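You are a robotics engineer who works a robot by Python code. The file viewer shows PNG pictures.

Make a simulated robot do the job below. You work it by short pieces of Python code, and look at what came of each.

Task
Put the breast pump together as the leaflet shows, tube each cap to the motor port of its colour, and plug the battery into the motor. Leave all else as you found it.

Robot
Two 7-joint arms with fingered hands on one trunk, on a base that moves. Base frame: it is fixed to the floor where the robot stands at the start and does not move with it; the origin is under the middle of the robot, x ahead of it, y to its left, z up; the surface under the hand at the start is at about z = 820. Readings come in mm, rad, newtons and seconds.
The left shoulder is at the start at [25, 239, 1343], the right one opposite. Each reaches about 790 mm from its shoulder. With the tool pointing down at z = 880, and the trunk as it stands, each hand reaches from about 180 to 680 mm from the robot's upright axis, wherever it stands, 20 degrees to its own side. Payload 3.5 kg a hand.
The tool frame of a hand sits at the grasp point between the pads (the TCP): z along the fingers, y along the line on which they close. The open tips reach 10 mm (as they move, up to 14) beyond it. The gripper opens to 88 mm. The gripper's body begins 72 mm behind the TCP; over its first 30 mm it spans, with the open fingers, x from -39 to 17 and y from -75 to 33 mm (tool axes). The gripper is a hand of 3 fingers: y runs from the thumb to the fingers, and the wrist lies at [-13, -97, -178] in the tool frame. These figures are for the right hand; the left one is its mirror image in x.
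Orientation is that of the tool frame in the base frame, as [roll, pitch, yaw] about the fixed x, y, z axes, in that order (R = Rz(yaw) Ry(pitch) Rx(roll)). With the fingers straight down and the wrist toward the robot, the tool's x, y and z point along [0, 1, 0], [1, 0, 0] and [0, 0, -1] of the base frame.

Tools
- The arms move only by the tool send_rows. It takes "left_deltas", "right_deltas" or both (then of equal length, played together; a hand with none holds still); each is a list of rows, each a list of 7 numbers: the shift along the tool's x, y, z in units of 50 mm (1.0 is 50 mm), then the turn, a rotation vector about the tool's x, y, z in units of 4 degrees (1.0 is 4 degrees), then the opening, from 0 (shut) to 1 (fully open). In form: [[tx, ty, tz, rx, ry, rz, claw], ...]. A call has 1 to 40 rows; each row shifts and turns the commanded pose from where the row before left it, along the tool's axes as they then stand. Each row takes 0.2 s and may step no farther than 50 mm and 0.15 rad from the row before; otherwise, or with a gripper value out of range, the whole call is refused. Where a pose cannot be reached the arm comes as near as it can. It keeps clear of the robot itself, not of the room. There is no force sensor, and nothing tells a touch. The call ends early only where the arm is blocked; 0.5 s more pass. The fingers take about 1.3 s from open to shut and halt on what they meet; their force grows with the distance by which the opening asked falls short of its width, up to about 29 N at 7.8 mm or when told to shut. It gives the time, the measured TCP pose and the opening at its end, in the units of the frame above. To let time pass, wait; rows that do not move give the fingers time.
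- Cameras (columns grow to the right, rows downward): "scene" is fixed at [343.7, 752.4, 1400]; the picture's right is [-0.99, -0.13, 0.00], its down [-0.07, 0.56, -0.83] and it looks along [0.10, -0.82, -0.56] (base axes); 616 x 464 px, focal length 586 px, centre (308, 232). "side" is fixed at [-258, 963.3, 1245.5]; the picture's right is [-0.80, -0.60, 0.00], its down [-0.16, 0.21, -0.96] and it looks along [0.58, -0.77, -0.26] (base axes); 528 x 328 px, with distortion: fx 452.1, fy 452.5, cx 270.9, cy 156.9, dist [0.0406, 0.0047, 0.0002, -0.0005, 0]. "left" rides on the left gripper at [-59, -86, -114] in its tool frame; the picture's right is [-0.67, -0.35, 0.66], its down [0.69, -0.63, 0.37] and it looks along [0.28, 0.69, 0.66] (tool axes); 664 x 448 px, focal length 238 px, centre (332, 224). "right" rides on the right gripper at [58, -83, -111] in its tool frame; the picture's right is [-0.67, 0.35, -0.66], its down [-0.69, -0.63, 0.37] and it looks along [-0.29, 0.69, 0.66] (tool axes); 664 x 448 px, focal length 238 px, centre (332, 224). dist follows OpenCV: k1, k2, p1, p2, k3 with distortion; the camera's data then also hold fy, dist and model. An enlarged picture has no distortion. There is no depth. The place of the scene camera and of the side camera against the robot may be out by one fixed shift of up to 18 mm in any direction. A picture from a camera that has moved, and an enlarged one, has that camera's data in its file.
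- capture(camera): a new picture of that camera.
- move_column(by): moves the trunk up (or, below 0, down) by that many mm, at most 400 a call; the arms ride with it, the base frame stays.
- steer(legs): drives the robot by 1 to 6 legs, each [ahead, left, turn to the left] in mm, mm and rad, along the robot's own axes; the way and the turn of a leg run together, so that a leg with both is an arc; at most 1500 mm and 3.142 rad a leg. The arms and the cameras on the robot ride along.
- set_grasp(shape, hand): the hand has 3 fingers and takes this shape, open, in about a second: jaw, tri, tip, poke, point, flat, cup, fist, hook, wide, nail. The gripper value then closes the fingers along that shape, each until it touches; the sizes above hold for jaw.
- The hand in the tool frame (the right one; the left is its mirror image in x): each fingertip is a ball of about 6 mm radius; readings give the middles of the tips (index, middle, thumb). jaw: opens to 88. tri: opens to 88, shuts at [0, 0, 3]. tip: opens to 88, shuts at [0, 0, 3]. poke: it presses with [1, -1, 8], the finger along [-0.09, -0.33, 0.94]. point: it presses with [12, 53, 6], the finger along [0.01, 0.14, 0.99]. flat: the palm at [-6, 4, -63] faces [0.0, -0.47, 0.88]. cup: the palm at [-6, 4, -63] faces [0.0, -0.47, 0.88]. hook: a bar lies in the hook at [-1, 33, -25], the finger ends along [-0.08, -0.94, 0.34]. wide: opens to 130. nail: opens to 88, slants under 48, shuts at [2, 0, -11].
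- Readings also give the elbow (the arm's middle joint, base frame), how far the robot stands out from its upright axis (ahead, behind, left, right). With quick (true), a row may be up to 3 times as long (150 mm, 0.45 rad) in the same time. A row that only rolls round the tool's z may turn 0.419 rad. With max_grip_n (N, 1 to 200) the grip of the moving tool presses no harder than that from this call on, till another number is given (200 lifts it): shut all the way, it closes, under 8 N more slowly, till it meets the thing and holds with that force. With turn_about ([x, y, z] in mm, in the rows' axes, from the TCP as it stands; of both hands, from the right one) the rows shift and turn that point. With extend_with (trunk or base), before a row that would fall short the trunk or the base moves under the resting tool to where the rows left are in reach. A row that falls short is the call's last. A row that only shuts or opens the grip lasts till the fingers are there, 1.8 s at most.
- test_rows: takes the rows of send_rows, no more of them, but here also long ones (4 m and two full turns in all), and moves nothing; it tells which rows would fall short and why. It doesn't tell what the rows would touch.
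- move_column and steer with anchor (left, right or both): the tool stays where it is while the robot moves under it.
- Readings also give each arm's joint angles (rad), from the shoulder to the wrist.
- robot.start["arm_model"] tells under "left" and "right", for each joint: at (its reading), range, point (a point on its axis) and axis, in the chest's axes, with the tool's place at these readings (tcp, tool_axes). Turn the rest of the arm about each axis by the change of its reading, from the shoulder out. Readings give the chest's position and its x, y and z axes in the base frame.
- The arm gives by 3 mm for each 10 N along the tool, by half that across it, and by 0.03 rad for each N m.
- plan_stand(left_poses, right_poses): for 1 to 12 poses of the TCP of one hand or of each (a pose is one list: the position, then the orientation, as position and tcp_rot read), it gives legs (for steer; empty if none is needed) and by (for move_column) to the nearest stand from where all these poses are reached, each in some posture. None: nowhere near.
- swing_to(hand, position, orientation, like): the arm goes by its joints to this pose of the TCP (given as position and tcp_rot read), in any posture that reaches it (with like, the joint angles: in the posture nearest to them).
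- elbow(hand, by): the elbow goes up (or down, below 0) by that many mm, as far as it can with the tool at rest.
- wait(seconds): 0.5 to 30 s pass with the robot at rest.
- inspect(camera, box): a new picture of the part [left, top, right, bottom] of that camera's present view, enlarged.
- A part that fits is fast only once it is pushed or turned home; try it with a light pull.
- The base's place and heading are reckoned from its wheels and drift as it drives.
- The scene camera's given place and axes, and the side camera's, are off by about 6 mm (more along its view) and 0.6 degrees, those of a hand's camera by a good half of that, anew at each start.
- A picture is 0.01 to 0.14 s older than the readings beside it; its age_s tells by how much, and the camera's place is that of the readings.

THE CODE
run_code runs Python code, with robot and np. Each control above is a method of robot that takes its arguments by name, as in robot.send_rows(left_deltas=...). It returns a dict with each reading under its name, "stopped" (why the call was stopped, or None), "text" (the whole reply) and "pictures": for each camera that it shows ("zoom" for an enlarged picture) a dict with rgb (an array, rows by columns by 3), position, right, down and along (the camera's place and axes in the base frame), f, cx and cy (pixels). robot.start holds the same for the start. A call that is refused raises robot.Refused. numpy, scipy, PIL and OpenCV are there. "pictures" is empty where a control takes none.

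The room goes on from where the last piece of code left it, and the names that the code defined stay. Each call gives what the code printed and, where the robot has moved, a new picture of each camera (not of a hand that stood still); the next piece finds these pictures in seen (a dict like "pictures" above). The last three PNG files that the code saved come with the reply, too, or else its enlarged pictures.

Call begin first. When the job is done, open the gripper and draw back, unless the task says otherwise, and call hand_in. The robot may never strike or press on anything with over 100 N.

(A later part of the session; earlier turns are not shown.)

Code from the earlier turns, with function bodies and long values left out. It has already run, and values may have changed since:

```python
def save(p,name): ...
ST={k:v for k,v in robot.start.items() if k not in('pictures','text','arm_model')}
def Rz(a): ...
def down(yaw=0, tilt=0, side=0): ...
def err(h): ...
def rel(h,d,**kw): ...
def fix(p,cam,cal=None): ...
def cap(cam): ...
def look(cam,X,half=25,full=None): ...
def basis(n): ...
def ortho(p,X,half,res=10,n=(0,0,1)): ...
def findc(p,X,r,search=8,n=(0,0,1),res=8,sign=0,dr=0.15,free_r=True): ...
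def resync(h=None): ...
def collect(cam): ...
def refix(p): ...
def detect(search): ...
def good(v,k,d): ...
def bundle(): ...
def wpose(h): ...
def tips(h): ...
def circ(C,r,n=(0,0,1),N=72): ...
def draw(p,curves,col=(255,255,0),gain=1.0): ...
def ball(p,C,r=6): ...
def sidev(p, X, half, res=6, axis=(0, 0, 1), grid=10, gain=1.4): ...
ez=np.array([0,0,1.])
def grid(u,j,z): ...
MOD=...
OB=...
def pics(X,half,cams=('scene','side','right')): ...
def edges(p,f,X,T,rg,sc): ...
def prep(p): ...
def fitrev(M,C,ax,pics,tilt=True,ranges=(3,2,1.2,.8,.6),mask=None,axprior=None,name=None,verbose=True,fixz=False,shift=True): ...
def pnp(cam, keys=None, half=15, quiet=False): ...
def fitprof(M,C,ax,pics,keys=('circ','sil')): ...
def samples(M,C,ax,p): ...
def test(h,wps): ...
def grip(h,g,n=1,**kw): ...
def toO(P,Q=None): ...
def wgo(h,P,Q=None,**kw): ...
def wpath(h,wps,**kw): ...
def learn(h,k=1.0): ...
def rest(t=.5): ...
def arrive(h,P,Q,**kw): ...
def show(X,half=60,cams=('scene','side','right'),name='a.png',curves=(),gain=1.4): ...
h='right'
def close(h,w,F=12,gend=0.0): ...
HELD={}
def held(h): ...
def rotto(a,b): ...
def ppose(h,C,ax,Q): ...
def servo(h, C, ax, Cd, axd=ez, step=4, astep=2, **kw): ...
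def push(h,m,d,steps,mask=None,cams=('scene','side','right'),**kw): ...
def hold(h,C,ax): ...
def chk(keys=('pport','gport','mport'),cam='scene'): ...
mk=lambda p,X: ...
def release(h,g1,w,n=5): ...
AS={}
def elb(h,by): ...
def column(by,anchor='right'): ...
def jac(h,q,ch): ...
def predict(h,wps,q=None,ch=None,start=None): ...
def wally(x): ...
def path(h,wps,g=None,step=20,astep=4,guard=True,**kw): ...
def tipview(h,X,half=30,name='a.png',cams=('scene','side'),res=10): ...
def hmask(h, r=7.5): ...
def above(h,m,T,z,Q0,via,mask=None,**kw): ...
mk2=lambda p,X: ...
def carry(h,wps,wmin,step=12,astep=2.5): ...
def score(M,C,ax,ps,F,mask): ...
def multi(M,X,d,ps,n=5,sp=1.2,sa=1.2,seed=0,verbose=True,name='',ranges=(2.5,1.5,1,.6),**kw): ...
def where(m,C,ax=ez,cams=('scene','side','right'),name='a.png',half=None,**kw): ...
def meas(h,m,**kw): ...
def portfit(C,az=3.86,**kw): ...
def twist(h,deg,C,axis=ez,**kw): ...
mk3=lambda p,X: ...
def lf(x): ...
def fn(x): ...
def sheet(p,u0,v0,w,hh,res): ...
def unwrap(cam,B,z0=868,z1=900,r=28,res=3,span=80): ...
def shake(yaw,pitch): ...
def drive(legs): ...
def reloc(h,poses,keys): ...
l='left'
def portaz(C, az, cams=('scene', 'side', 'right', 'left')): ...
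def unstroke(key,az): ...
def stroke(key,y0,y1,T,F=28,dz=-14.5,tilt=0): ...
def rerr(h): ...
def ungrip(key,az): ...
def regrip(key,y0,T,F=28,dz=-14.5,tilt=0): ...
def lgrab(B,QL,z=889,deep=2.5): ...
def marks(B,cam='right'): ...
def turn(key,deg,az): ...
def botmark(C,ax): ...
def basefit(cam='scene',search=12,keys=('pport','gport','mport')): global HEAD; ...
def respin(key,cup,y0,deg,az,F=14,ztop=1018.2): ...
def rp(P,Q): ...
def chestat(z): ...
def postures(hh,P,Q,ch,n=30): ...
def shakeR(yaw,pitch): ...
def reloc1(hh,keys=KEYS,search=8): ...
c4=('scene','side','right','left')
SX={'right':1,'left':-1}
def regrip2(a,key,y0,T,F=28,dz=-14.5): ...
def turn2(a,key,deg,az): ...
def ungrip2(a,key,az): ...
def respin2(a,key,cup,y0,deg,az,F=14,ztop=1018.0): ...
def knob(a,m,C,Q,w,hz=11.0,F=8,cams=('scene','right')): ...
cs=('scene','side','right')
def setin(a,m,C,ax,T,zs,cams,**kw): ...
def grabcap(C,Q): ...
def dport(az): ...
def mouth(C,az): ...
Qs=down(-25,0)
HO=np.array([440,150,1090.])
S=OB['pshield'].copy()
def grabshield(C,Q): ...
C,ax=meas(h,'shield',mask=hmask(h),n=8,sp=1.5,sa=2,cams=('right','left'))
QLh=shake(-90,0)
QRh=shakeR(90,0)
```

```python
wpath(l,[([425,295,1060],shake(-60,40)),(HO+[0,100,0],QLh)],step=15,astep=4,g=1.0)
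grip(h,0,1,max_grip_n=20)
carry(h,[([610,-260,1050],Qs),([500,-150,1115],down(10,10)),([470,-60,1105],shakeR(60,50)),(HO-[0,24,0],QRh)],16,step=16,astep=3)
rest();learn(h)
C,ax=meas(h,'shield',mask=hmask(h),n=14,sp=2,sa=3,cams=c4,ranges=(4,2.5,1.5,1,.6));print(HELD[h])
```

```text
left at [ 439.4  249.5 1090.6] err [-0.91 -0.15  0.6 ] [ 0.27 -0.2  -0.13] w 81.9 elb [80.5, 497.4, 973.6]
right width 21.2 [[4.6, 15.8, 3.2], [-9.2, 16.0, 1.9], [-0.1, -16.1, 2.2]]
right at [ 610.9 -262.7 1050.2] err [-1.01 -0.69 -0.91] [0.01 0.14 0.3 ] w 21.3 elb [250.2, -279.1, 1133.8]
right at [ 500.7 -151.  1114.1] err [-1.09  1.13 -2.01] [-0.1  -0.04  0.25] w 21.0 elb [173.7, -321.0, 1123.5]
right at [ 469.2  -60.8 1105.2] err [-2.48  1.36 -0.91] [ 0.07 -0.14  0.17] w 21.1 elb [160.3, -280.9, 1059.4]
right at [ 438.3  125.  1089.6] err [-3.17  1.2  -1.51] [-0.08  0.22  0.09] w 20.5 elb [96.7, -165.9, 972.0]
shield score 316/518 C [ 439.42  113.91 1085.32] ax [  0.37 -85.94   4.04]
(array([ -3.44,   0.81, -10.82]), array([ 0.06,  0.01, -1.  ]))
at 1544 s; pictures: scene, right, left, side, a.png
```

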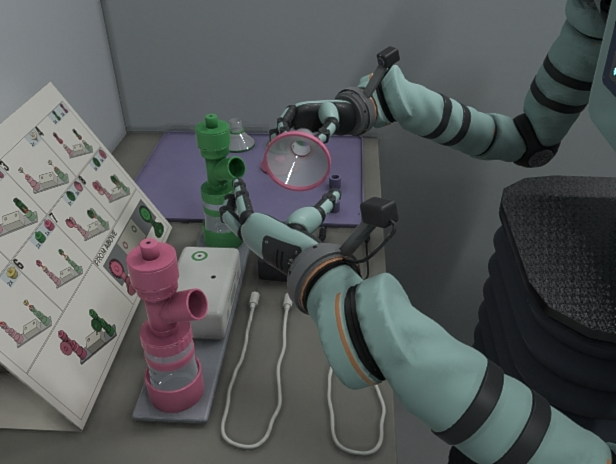

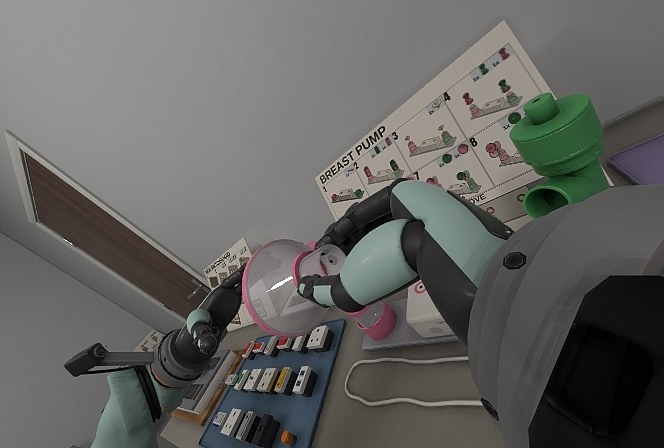

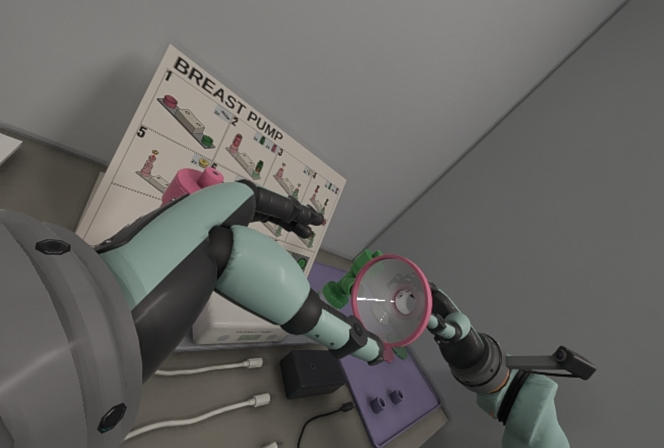

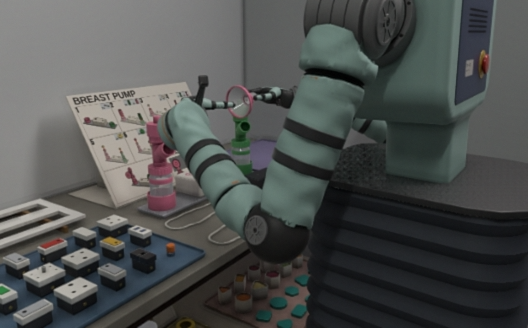

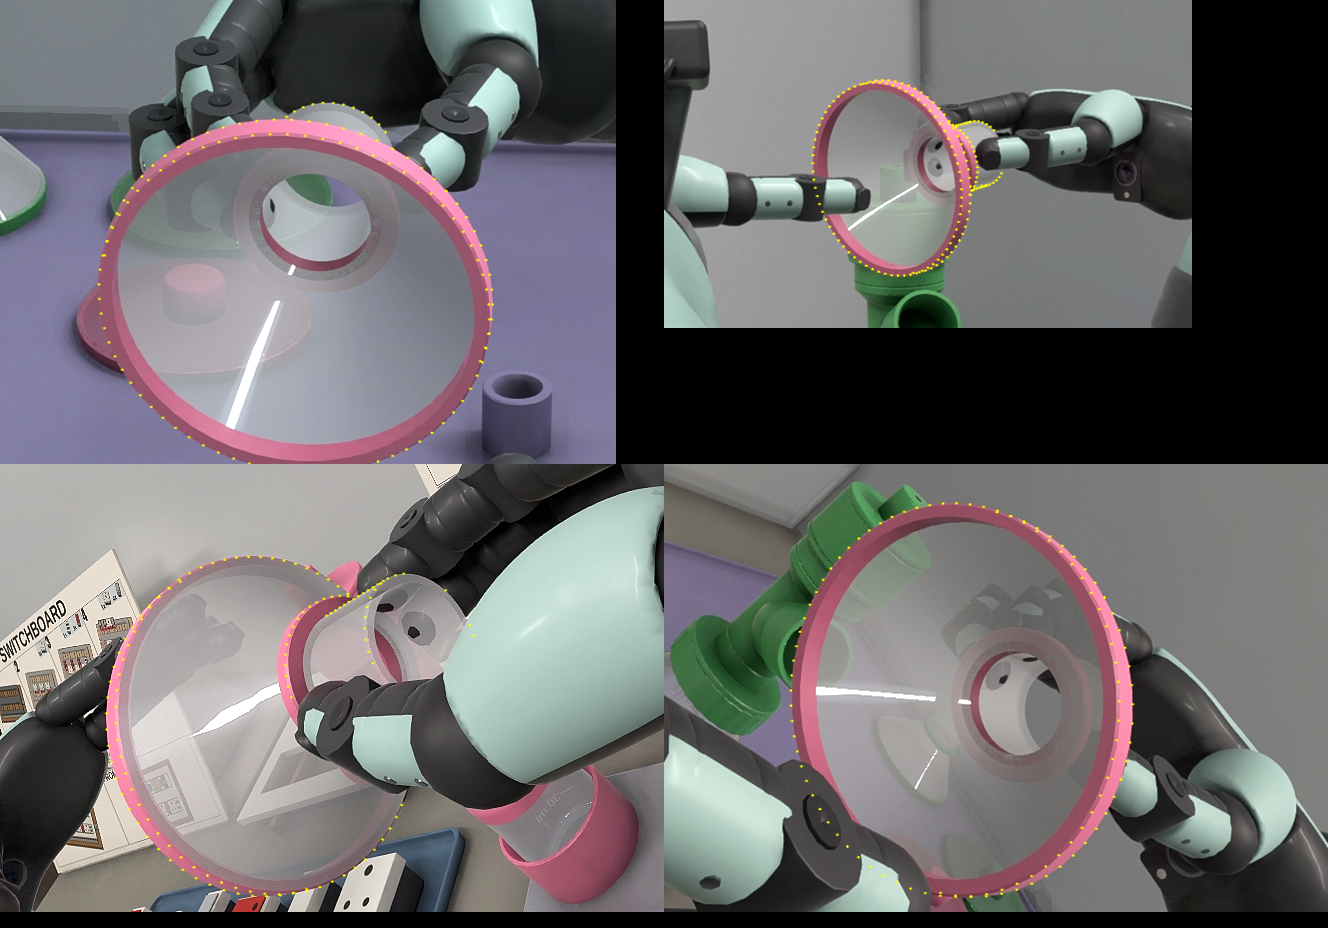

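```python
def rimgrab_pose(C,ax):
    Q=rotto(QLh[:,2],ax)@QLh;Rc=C-55.8*ax
    return Rc-Q@np.array([1.5,0.3,0.8]),Q
PLh,QL2=rimgrab_pose(C,ax)
arrive(l,PLh-ax*30,QL2,step=8);wgo(l,PLh-ax*12,QL2,step=4,quiet=True);rest();print(wpose(l)[0]-(PLh-ax*12));
arrive(l,PLh,QL2,step=3)
C2,ax2=meas(h,'shield',mask=hmask(h),n=6,sp=1.5,sa=2,cams=c4)
p,R=wpose(l);print('rim in left frame',R.T@(C2-55.8*ax2-p),R.T@ax2,ST['left_fingertips'])
```

```text
left arrived [ 438.94  200.46 1081.4 ] off [0.37 0.05 0.69] [-0.24 -0.03 -0.16] elb [82.9, 457.0, 964.0]
[-0.46  1.51  0.32]
left arrived [ 439.1   169.26 1082.  ] off [ 0.34 -1.22 -0.83] [0.44 0.1  0.41] elb [92.3, 464.9, 966.2]
shield score 217/525 C [ 439.55  113.81 1085.22] ax [  0.41 -85.14   4.84]
rim in left frame [ 1.48  0.06 -0.25] [-0.02 -0.01  1.  ] [[-5.8, 48.9, 2.0], [10.0, 50.7, 2.7], [-0.2, -49.5, 0.4]]
at 1552 s; pictures: scene, left, side, a.png
```

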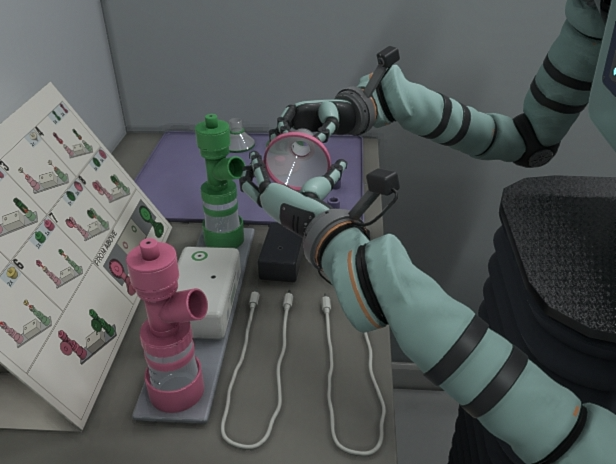

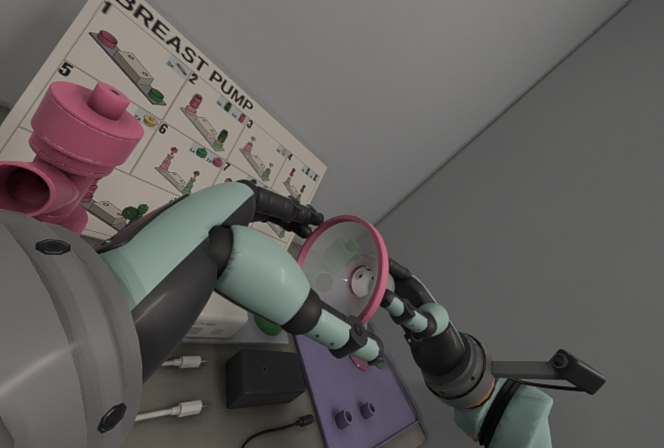

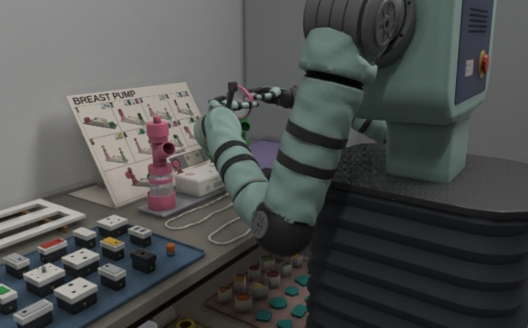

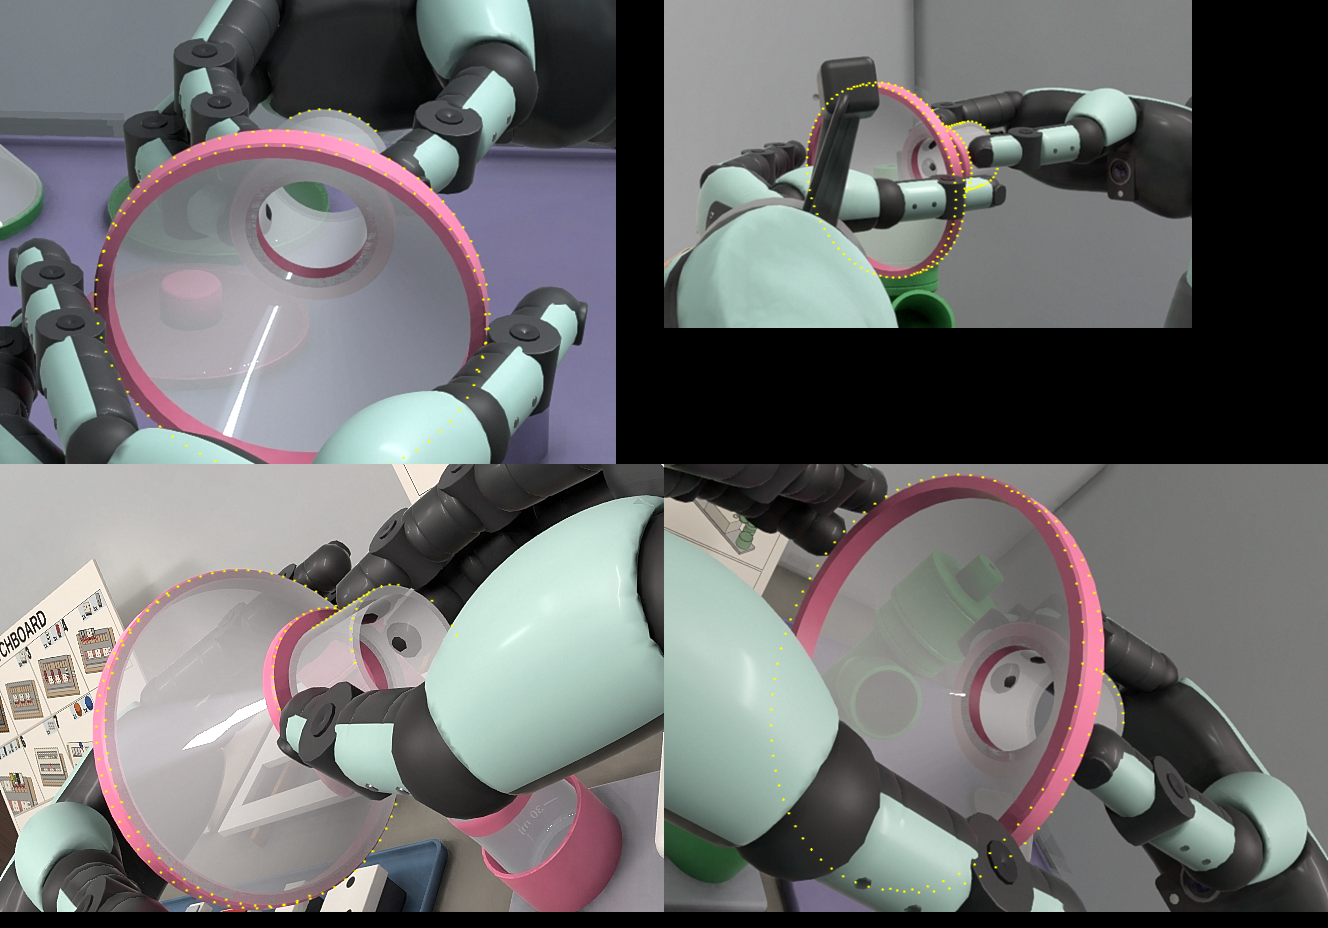

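```python
close(l,76.4,16);rest(.8);print(ST['left_width'],ST['left_fingertips'])
C2,ax2=meas(h,'shield',mask=hmask(h),n=8,sp=1.5,sa=2,cams=c4)
p,R=wpose(l);print('rim in left frame',R.T@(C2-55.8*ax2-p),R.T@ax2)
```

```text
left closed 75.4 [[-6.2, 41.7, 4.5], [8.9, 41.5, 3.8], [0.2, -41.1, 3.1]]
75.4 [[-5.5, 42.0, 3.4], [10.1, 41.9, 4.0], [0.2, -41.1, 3.1]]
shield score 206/521 C [ 440.16  113.81 1085.11] ax [  0.43 -84.23   5.75]
rim in left frame [ 2.47  0.75 -0.22] [-0.04 -0.01  1.  ]
at 1555 s; pictures: scene, left, side, a.png
```

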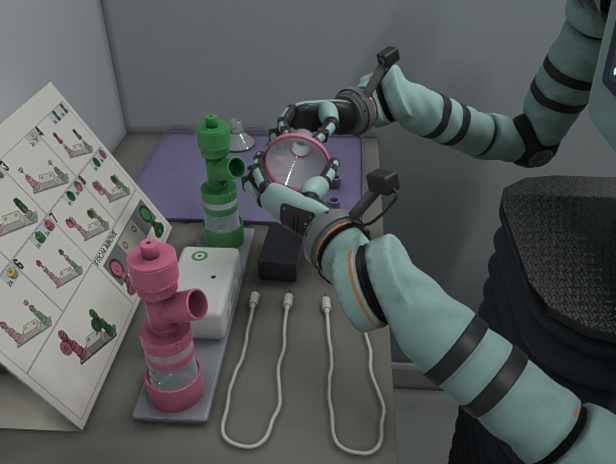

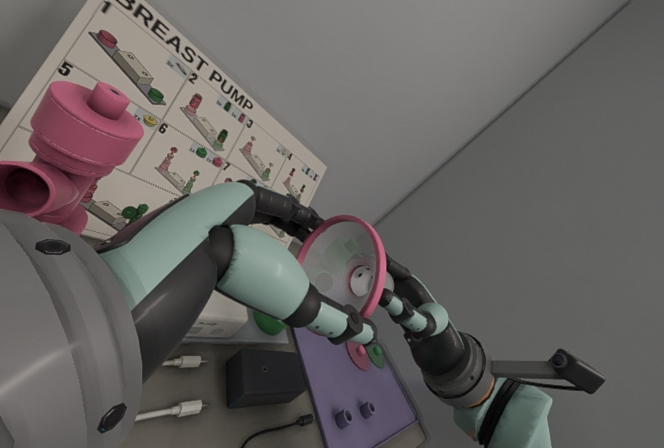

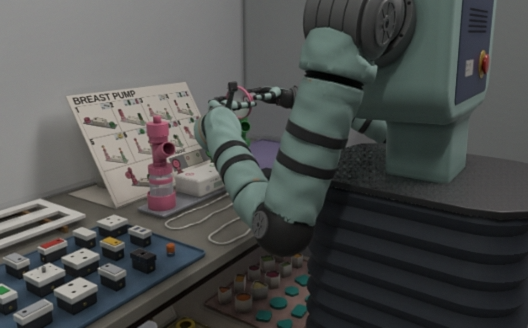

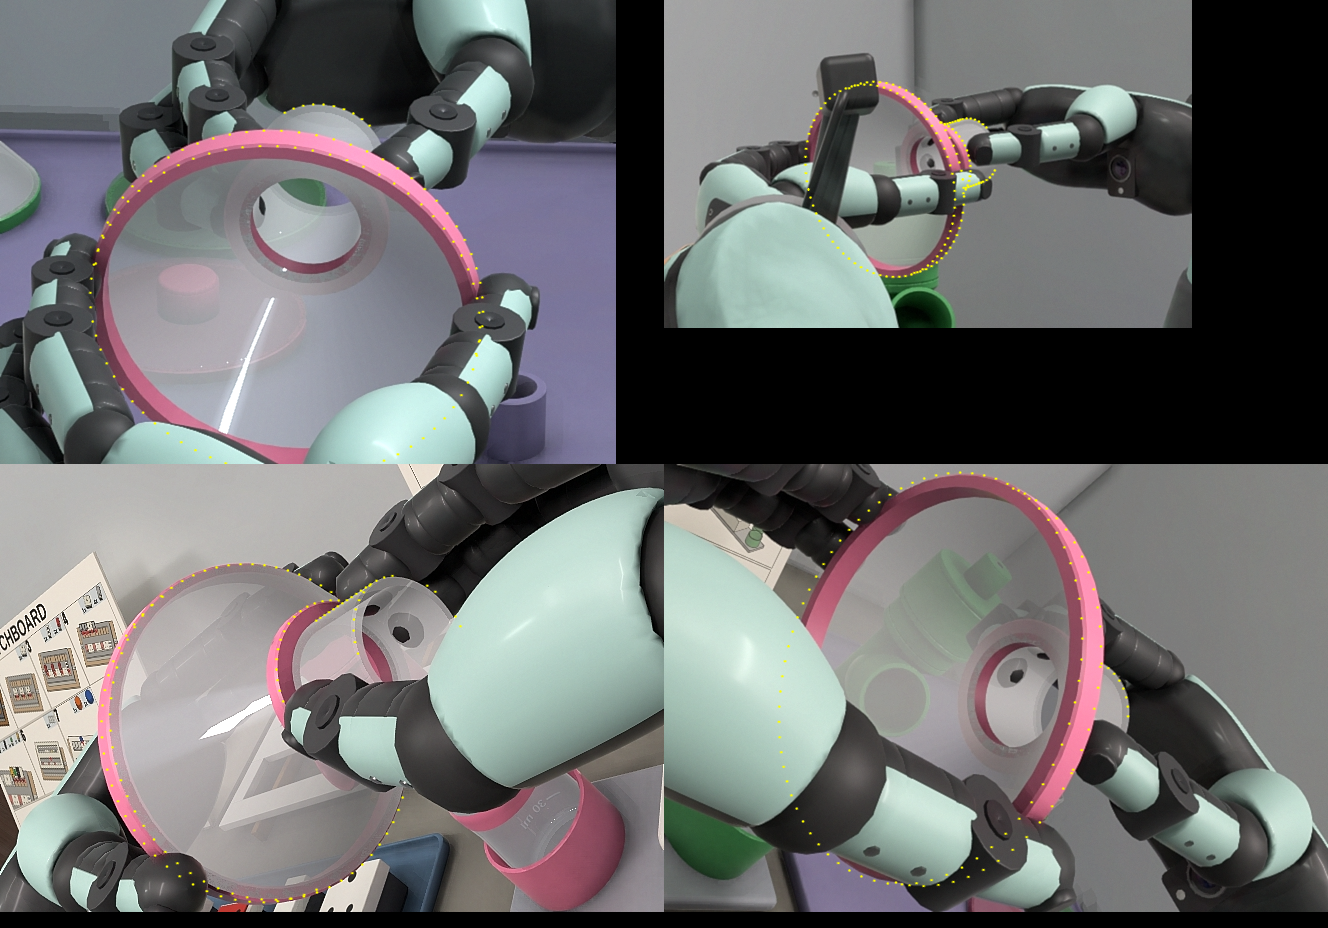

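```python
release(h,.5,26.7,5);print(ST['left_width'])
rel(h,[0,-35,0],step=7,quiet=True);rel(h,[0,-70,0],step=18,quiet=True)
hold(l,C2,ax2)
C,ax=meas(l,'shield',mask=hmask(l),n=8,sp=1.5,sa=2,cams=c4);print(HELD[l],ST['left_width'])
Cc=np.r_[AS['pcap'][:2],1018.1];azp=-15;d=dport(azp);M=mouth(Cc,azp);Qi=shake(azp,25)@Rz(80)
wps=[([420,230,1075],shake(-55,15)@Rz(40)),(M-d*125,Qi),(M-d*36,Qi)]
print(M-d*125,test(l,wps));o=predict(l,wps);print([x[1].round().tolist() for x in o[::8]],o[-1][1],o[-1][0].round(2))
```

```text
right open 42.3
75.1
shield score 239/487 C [ 440.02  113.08 1082.86] ax [  0.37 -85.63   4.36]
(array([ 2.45,  0.06, 55.84]), array([-0.01, -0.01,  1.  ])) 75.9
[ 416.57  345.45 1036.63] every row is in reach
[[90.0, 464.0, 967.0], [39.0, 444.0, 958.0], [-6.0, 434.0, 959.0], [-42.0, 436.0, 966.0], [-22.0, 424.0, 961.0]] [ 15.27 415.91 956.12] [-0.1   0.06 -0.22  1.92  0.17 -0.    0.02]
at 1561 s; pictures: scene, right, side, a.png
```

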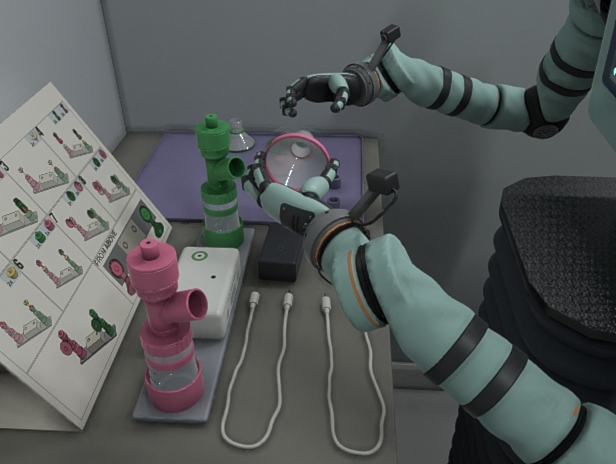

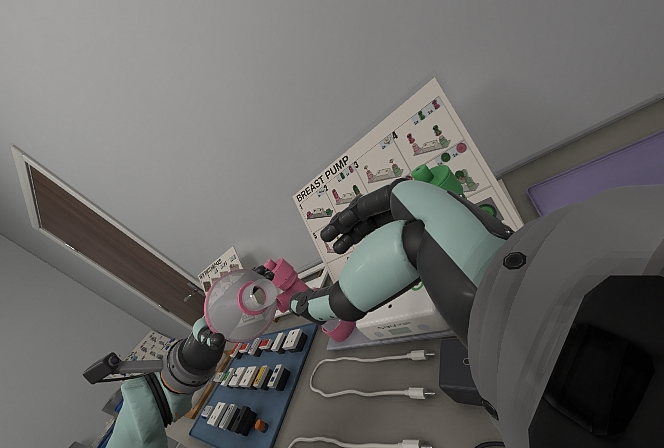

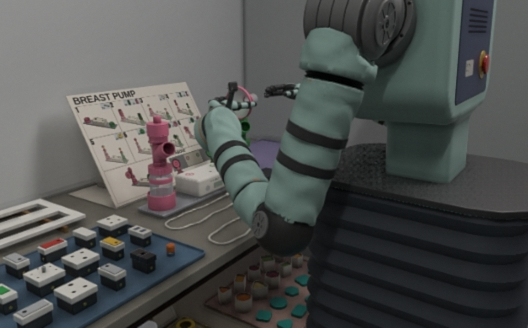

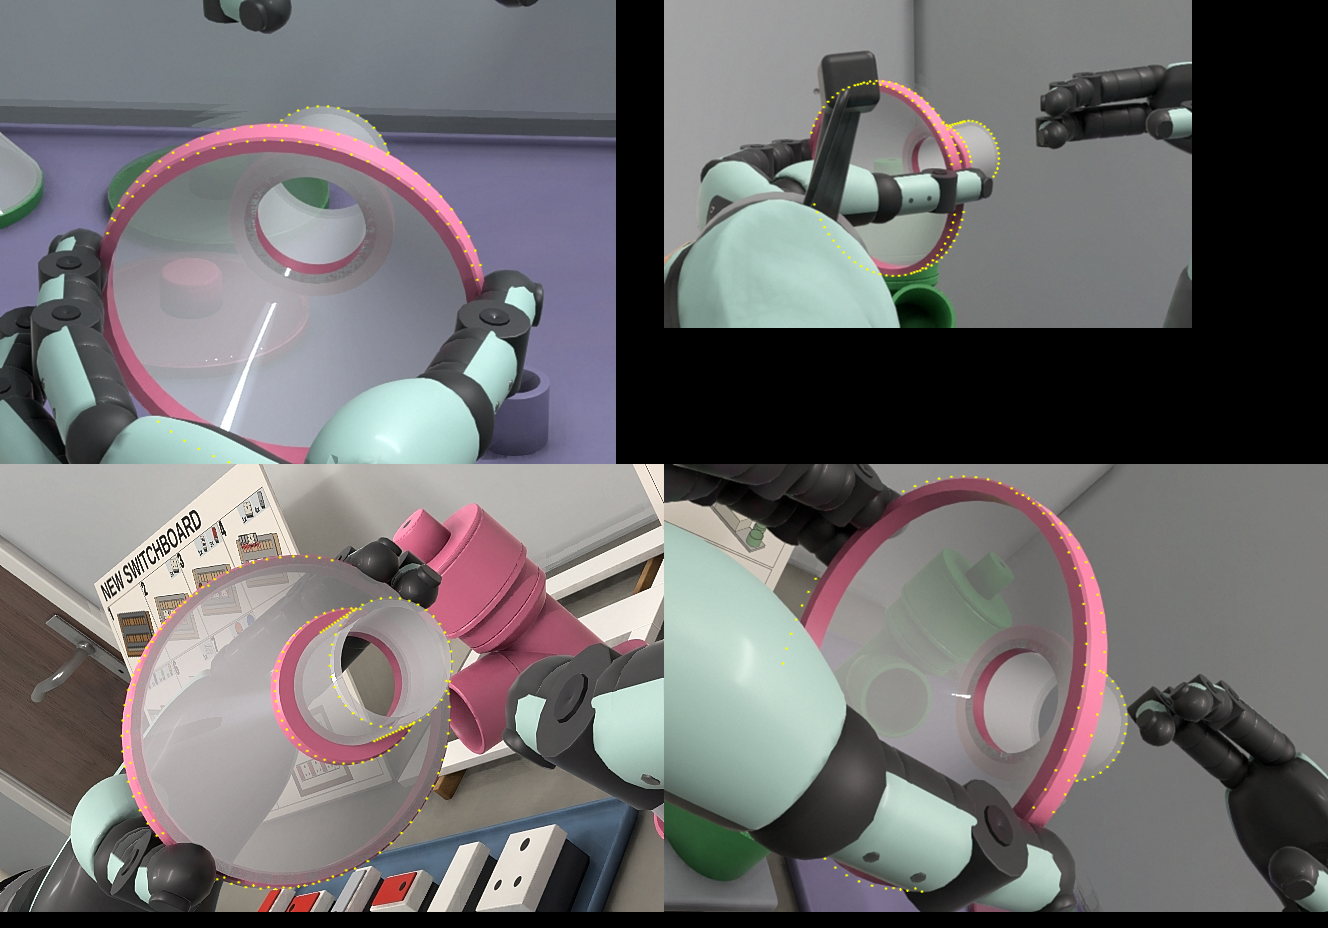

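```python
azp=-11;d=dport(azp);M=mouth(Cc,azp);Qi=shake(azp,25)@Rz(80)
carry(l,[([420,230,1075],shake(-55,15)@Rz(40)),(M-d*120,Qi)],70,step=12,astep=3);rest();learn(l)
C,ax=meas(l,'shield',mask=hmask(l),n=8,sp=1.5,sa=2,cams=c4);print(HELD[l],ST['left_width'])
wps=[([500,60,1120],down(40,30)),([550,220,1110],down(15,5)),(Cc+[0,0,70],down(5,0)),(Cc+[0,0,0],down(5,0))]
print(test(h,wps));o=predict(h,wps);print([x[1].round().tolist() for x in o[::8]],o[-1][1],o[-1][0].round(2))
```

```text
left at [ 420.8  229.3 1073.5] err [-0.25 -0.37 -0.61] [ 0.14 -0.12  0.01] w 77.1 elb [1.7, 447.1, 958.8]
left at [ 418.7  332.9 1034.2] err [-0.73 -0.45  0.57] [ 0.23 -0.33 -0.18] w 78.3 elb [-63.5, 392.7, 966.9]
shield score 172/466 C [ 470.06  325.29 1008.05] ax [ 62.3  -10.76 -25.2 ]
(array([ 2.77,  0.18, 57.54]), array([-0.01, -0.  ,  1.  ])) 78.3
every row is in reach
[[84.0, -232.0, 999.0], [128.0, -250.0, 1020.0], [172.0, -257.0, 1044.0], [214.0, -252.0, 1066.0], [303.0, -157.0, 1093.0], [343.0, -19.0, 1148.0], [331.0, 40.0, 1161.0]] [ 328.7    39.55 1155.89] [ 1.25 -0.06 -0.79  1.    0.84 -1.71  1.52]
at 1569 s; pictures: scene, left, side, a.png
```

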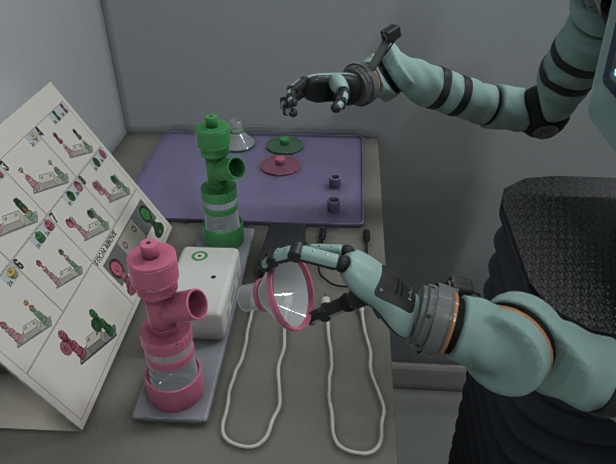

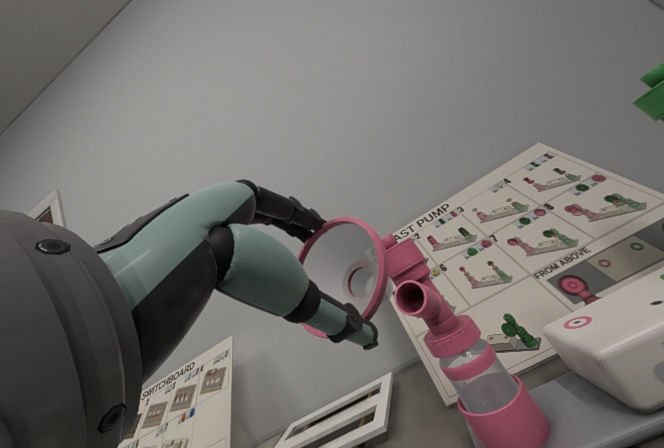

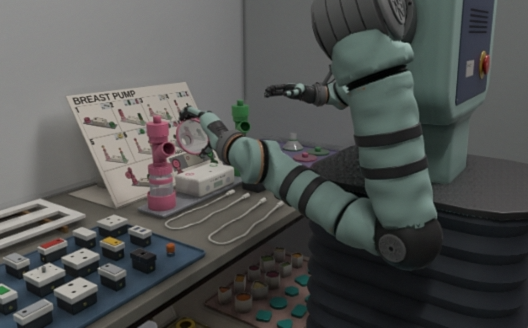

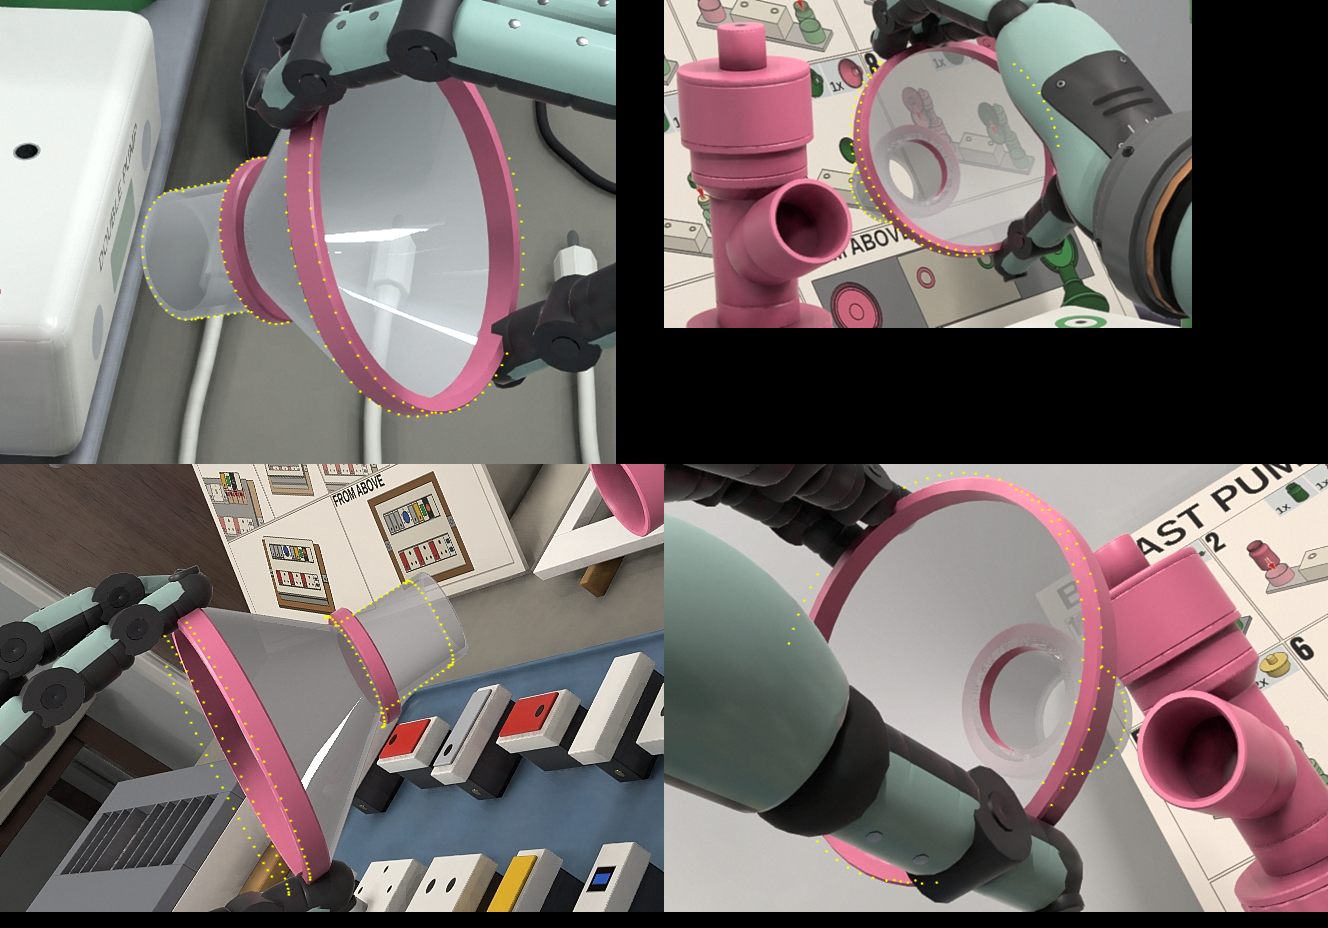

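```python
print(ST['left_fingertips'])
wpath(h,wps[:2],step=18,astep=4,g=.78)
def holdcap(a,key,yaw,F=26,dz=-25):
    Cp=AS[key].copy();Q=down(yaw,0);Pg=Cp+[0,0,dz]+Q[:,0]*1.5*SX[a]-Q[:,1]*1.0
    arrive(a,Pg+[0,0,45],Q,step=10,g=.76);wgo(a,Pg,Q,step=5,quiet=True);rest();close(a,50,F);rest();hold(a,Cp,ez)
holdcap(h,'pcap',5)
Cp,axp=meas(h,'cap',mask=hmask(h),n=10,sp=2,sa=1.5,cams=cs,name='b.png')
C,ax=meas(l,'shield',mask=hmask(l),n=12,sp=2,sa=2,cams=('scene','side','left'));print(HELD[l],ST['left_width'],ST['left_fingertips'])
```

```text
[[-5.0, 40.7, 5.0], [8.7, 41.6, 4.2], [0.5, -41.6, 2.7]]
right at [ 549.8  221.8 1109.2] err [-2.91  2.63 -3.21] [-0.03 -0.18  0.11] w 69.2 elb [343.2, -54.2, 1140.6]
right arrived [ 569.66  303.41 1073.1 ] off [-0.66 -1.95  0.86] [-0.22 -0.11 -0.24] elb [344.5, 33.3, 1189.4]
right closed 37.6 [[5.2, 27.5, 3.1], [-9.4, 28.1, 2.5], [-0.5, -26.8, 2.3]]
cap score 234/410 C [ 573.28  304.28 1052.47] ax [ 0.69 -0.64 89.06]
shield score 146/309 C [ 471.    327.25 1007.55] ax [ 62.59 -10.52 -25.  ]
(array([ 2.89,  0.1 , 59.81]), array([-0.01, -0.  ,  1.  ])) 77.6 [[-5.2, 40.2, 4.1], [8.7, 41.6, 4.2], [0.0, -43.0, 3.6]]
at 1588 s; pictures: scene, right, side, b.png, a.png
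```

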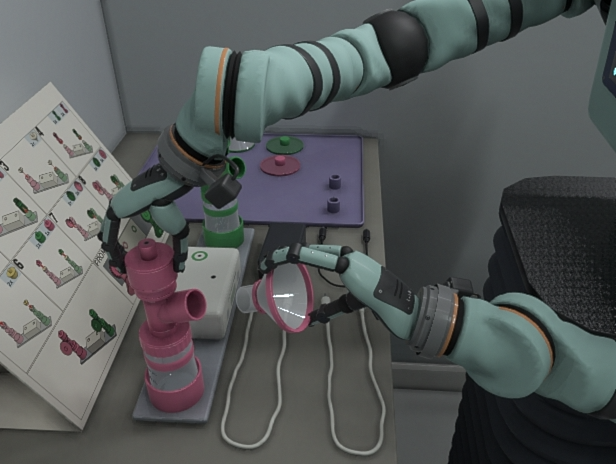

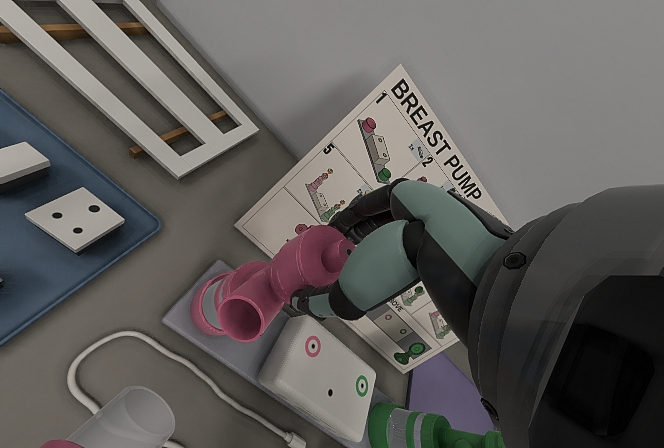

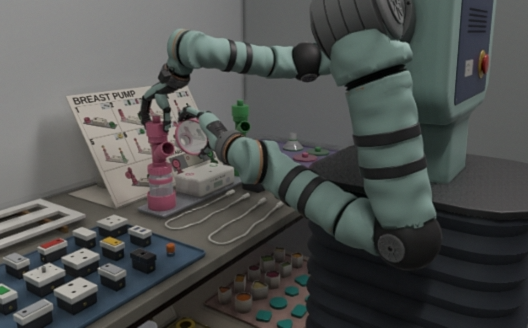

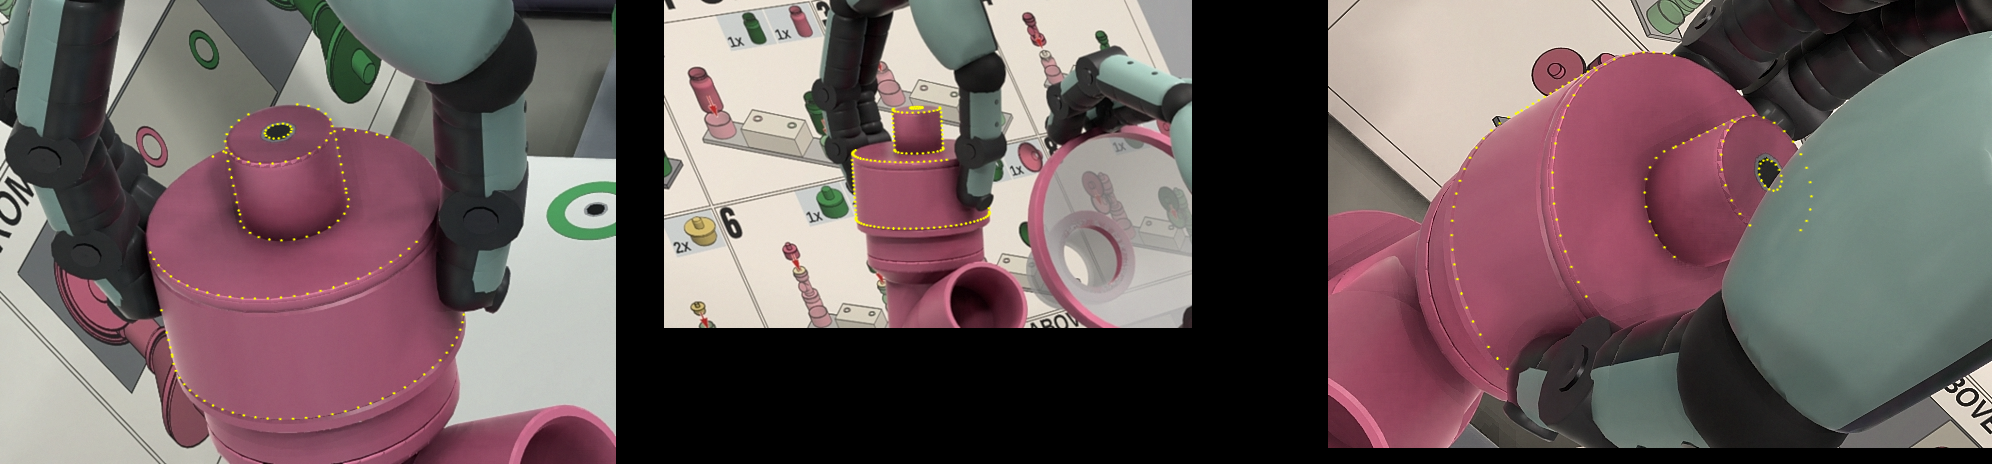

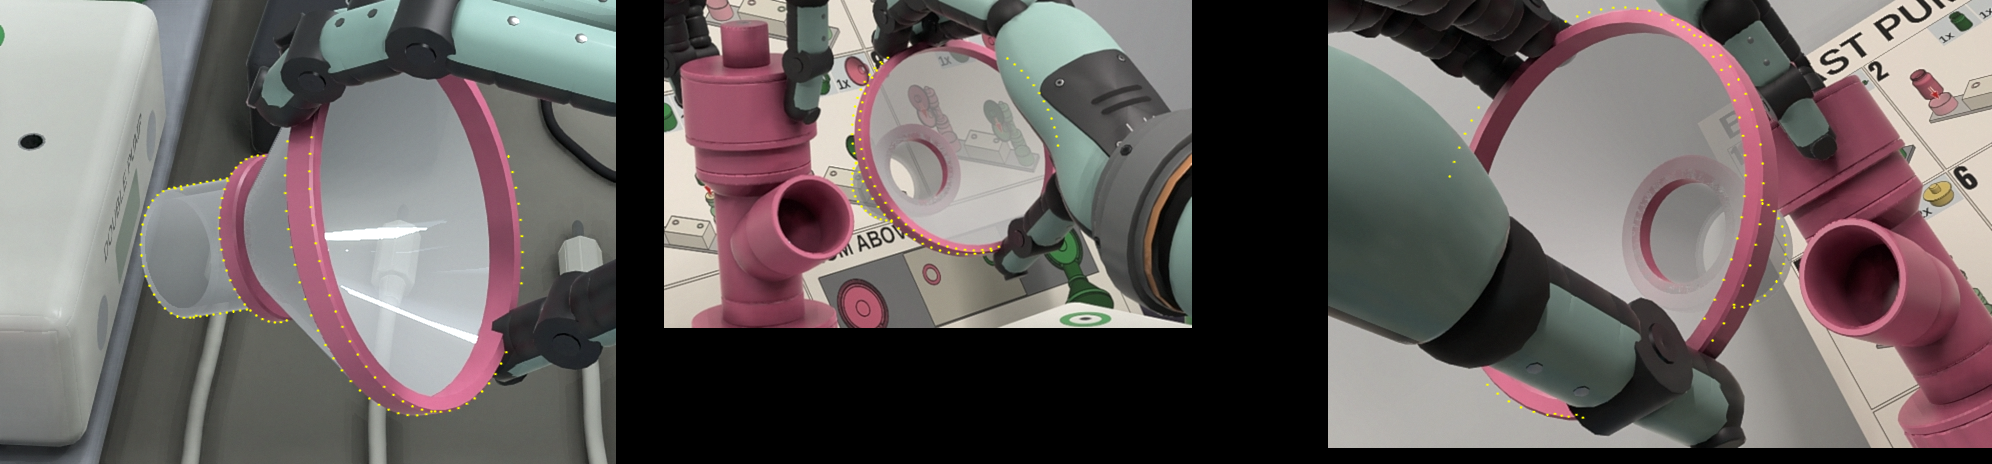

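```python
servo(h,Cp,axp,np.r_[OB['pcup'][:2],1051.0]);learn(h)
Cp,axp=meas(h,'cap',mask=hmask(h),n=6,sp=1.5,sa=1.2,cams=cs,name='b.png');Cc=Cp-34.2*axp
azp=portaz(Cc,-25,cams=cs)
M,dn=portfit(Cc,azp,cams=cs,n=6,sp=1,sa=1);d=dport(azp);print(M-mouth(Cc,azp))
C,ax=meas(l,'shield',mask=hmask(l),n=8,sp=1.5,sa=1.5,cams=('scene','side'))
servo(l,C,ax,M-d*14,d,step=6)
C,ax=meas(l,'shield',mask=hmask(l),n=10,sp=1.5,sa=1.5,cams=cs)
def offs(C,ax,M,d):
    v=C-M;a=v@d;print('  along %.1f'%a,'lateral',v-a*d,'angle %.1f'%np.degrees(np.arccos(np.clip(ax@d,-1,1))))
offs(C,ax,M,d)
```

```text
cap score 250/430 C [ 571.54  305.28 1052.23] ax [ 0.27 -0.52 89.41]
port az -12.0 score 0.51 median 0.10
port score 265/354 C [525.65 315.23 983.86] ax [-62.16  11.23  25.12]
  port az by place -11.9 by axis -12.4 r 46.7 dz -34.2
[ 0.29 -0.14  0.13]
shield score 147/226 C [ 471.04  325.92 1006.74] ax [ 62.77 -10.2  -24.95]
shield score 207/342 C [513.38 317.83 991.11] ax [ 62.57 -10.46 -25.05]
  along -14.4 lateral [ 0.52 -0.12  1.15] angle 0.4
at 1592 s; pictures: scene, left, side, b.png, a.png
```

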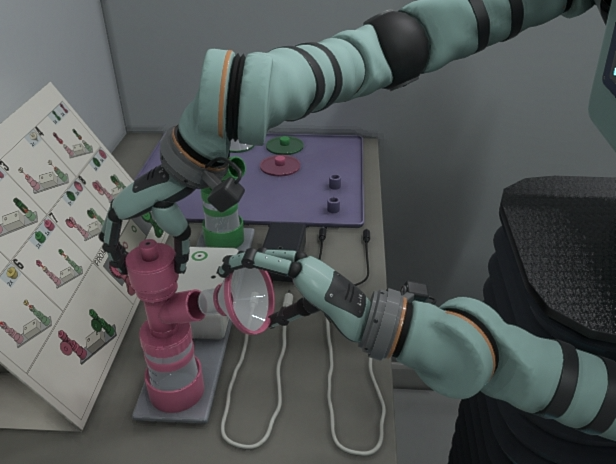

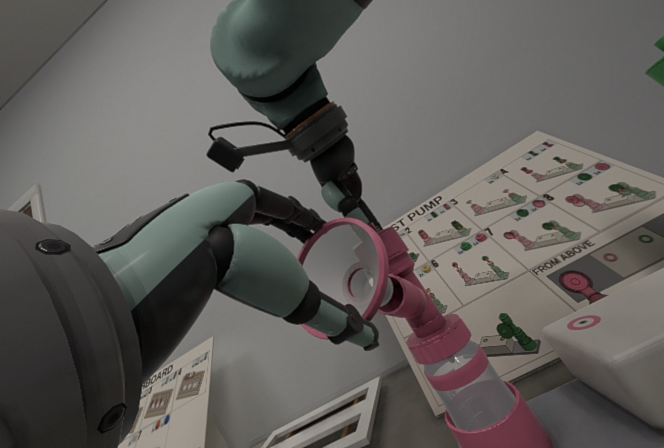

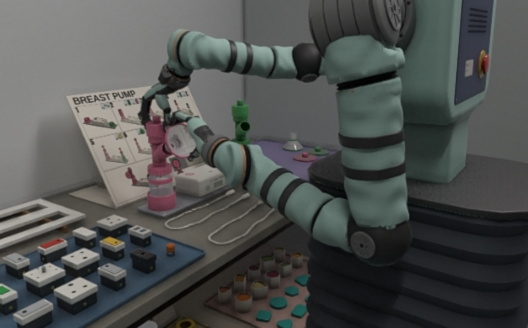

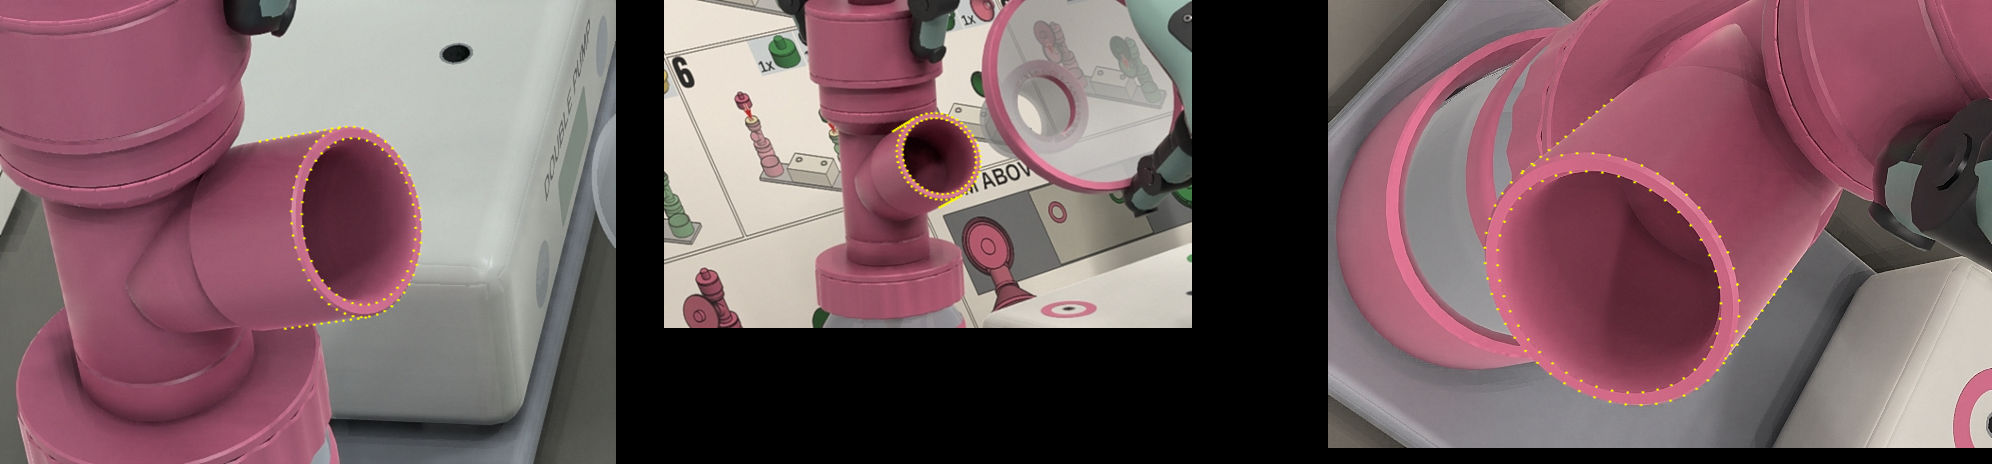

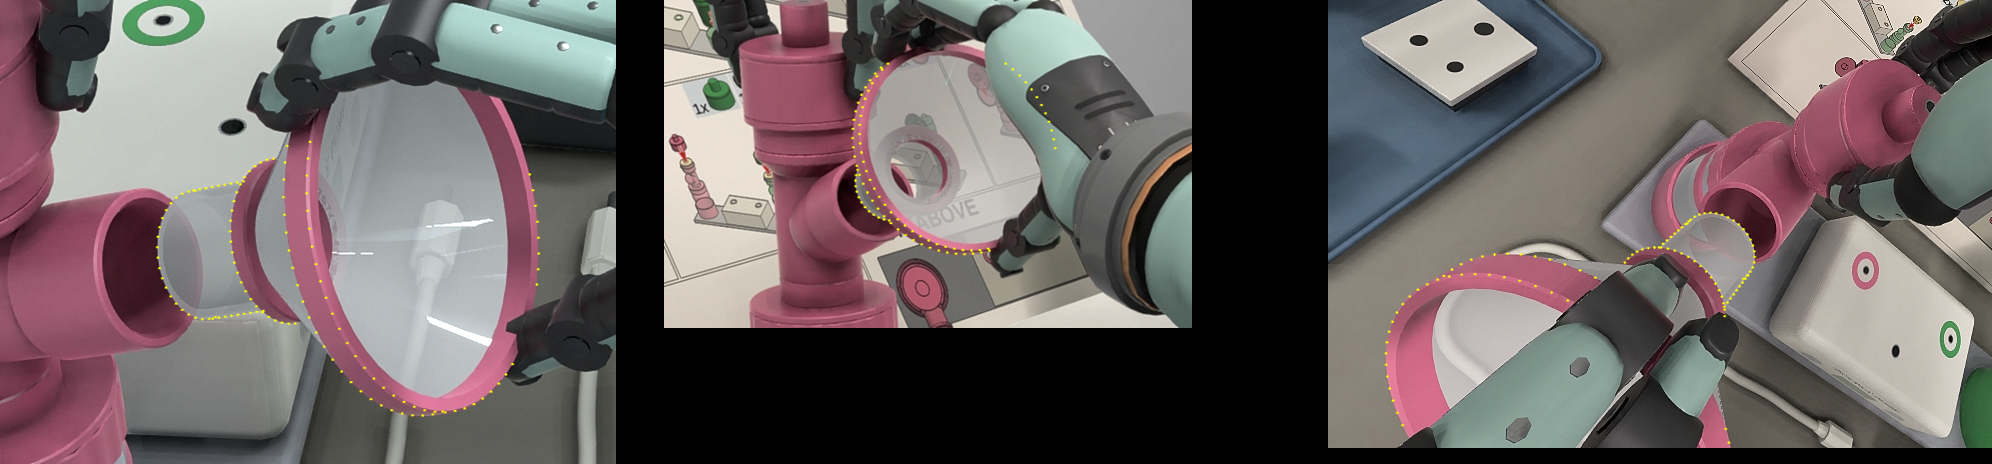

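```python
def insert(a,m,C,ax,M,d,depths,cams,**kw):
    for s in depths:
        servo(a,C,ax,M+d*s,d,step=3);C,ax=meas(a,m,mask=hmask(a),n=6,sp=1.2,sa=1.2,cams=cams,**kw);offs(C,ax,M,d)
    return C,ax
C,ax=insert(l,'shield',C,ax,M,d,[-6,-2.5,4,10],cs);learn(l)
Cp2,axp2=where('cap',Cp,mask=hmask(h),n=4,cams=cs,name='b.png')
```

```text
shield score 191/339 C [520.93 315.66 986.07] ax [ 62.25 -11.2  -25.03]
  along -5.2 lateral [-0.11 -0.55  0.02] angle 0.3
shield score 189/321 C [523.21 316.09 984.36] ax [ 62.33 -10.77 -25.16]
  along -2.5 lateral [-0.19  0.38 -0.57] angle 0.2
shield score 151/305 C [529.21 314.44 982.34] ax [ 62.23 -11.19 -25.06]
  along 3.9 lateral [ 0.06 -0.05  0.15] angle 0.3
shield score 120/314 C [534.33 313.98 980.11] ax [ 62.82  -9.77 -25.09]
  along 9.5 lateral [0.24 0.54 0.27] angle 1.1
cap score 251/437 C [ 571.34  306.35 1052.41] ax [ 0.19 -0.35 89.6 ]
at 1597 s; pictures: scene, left, side, a.png, b.png
```

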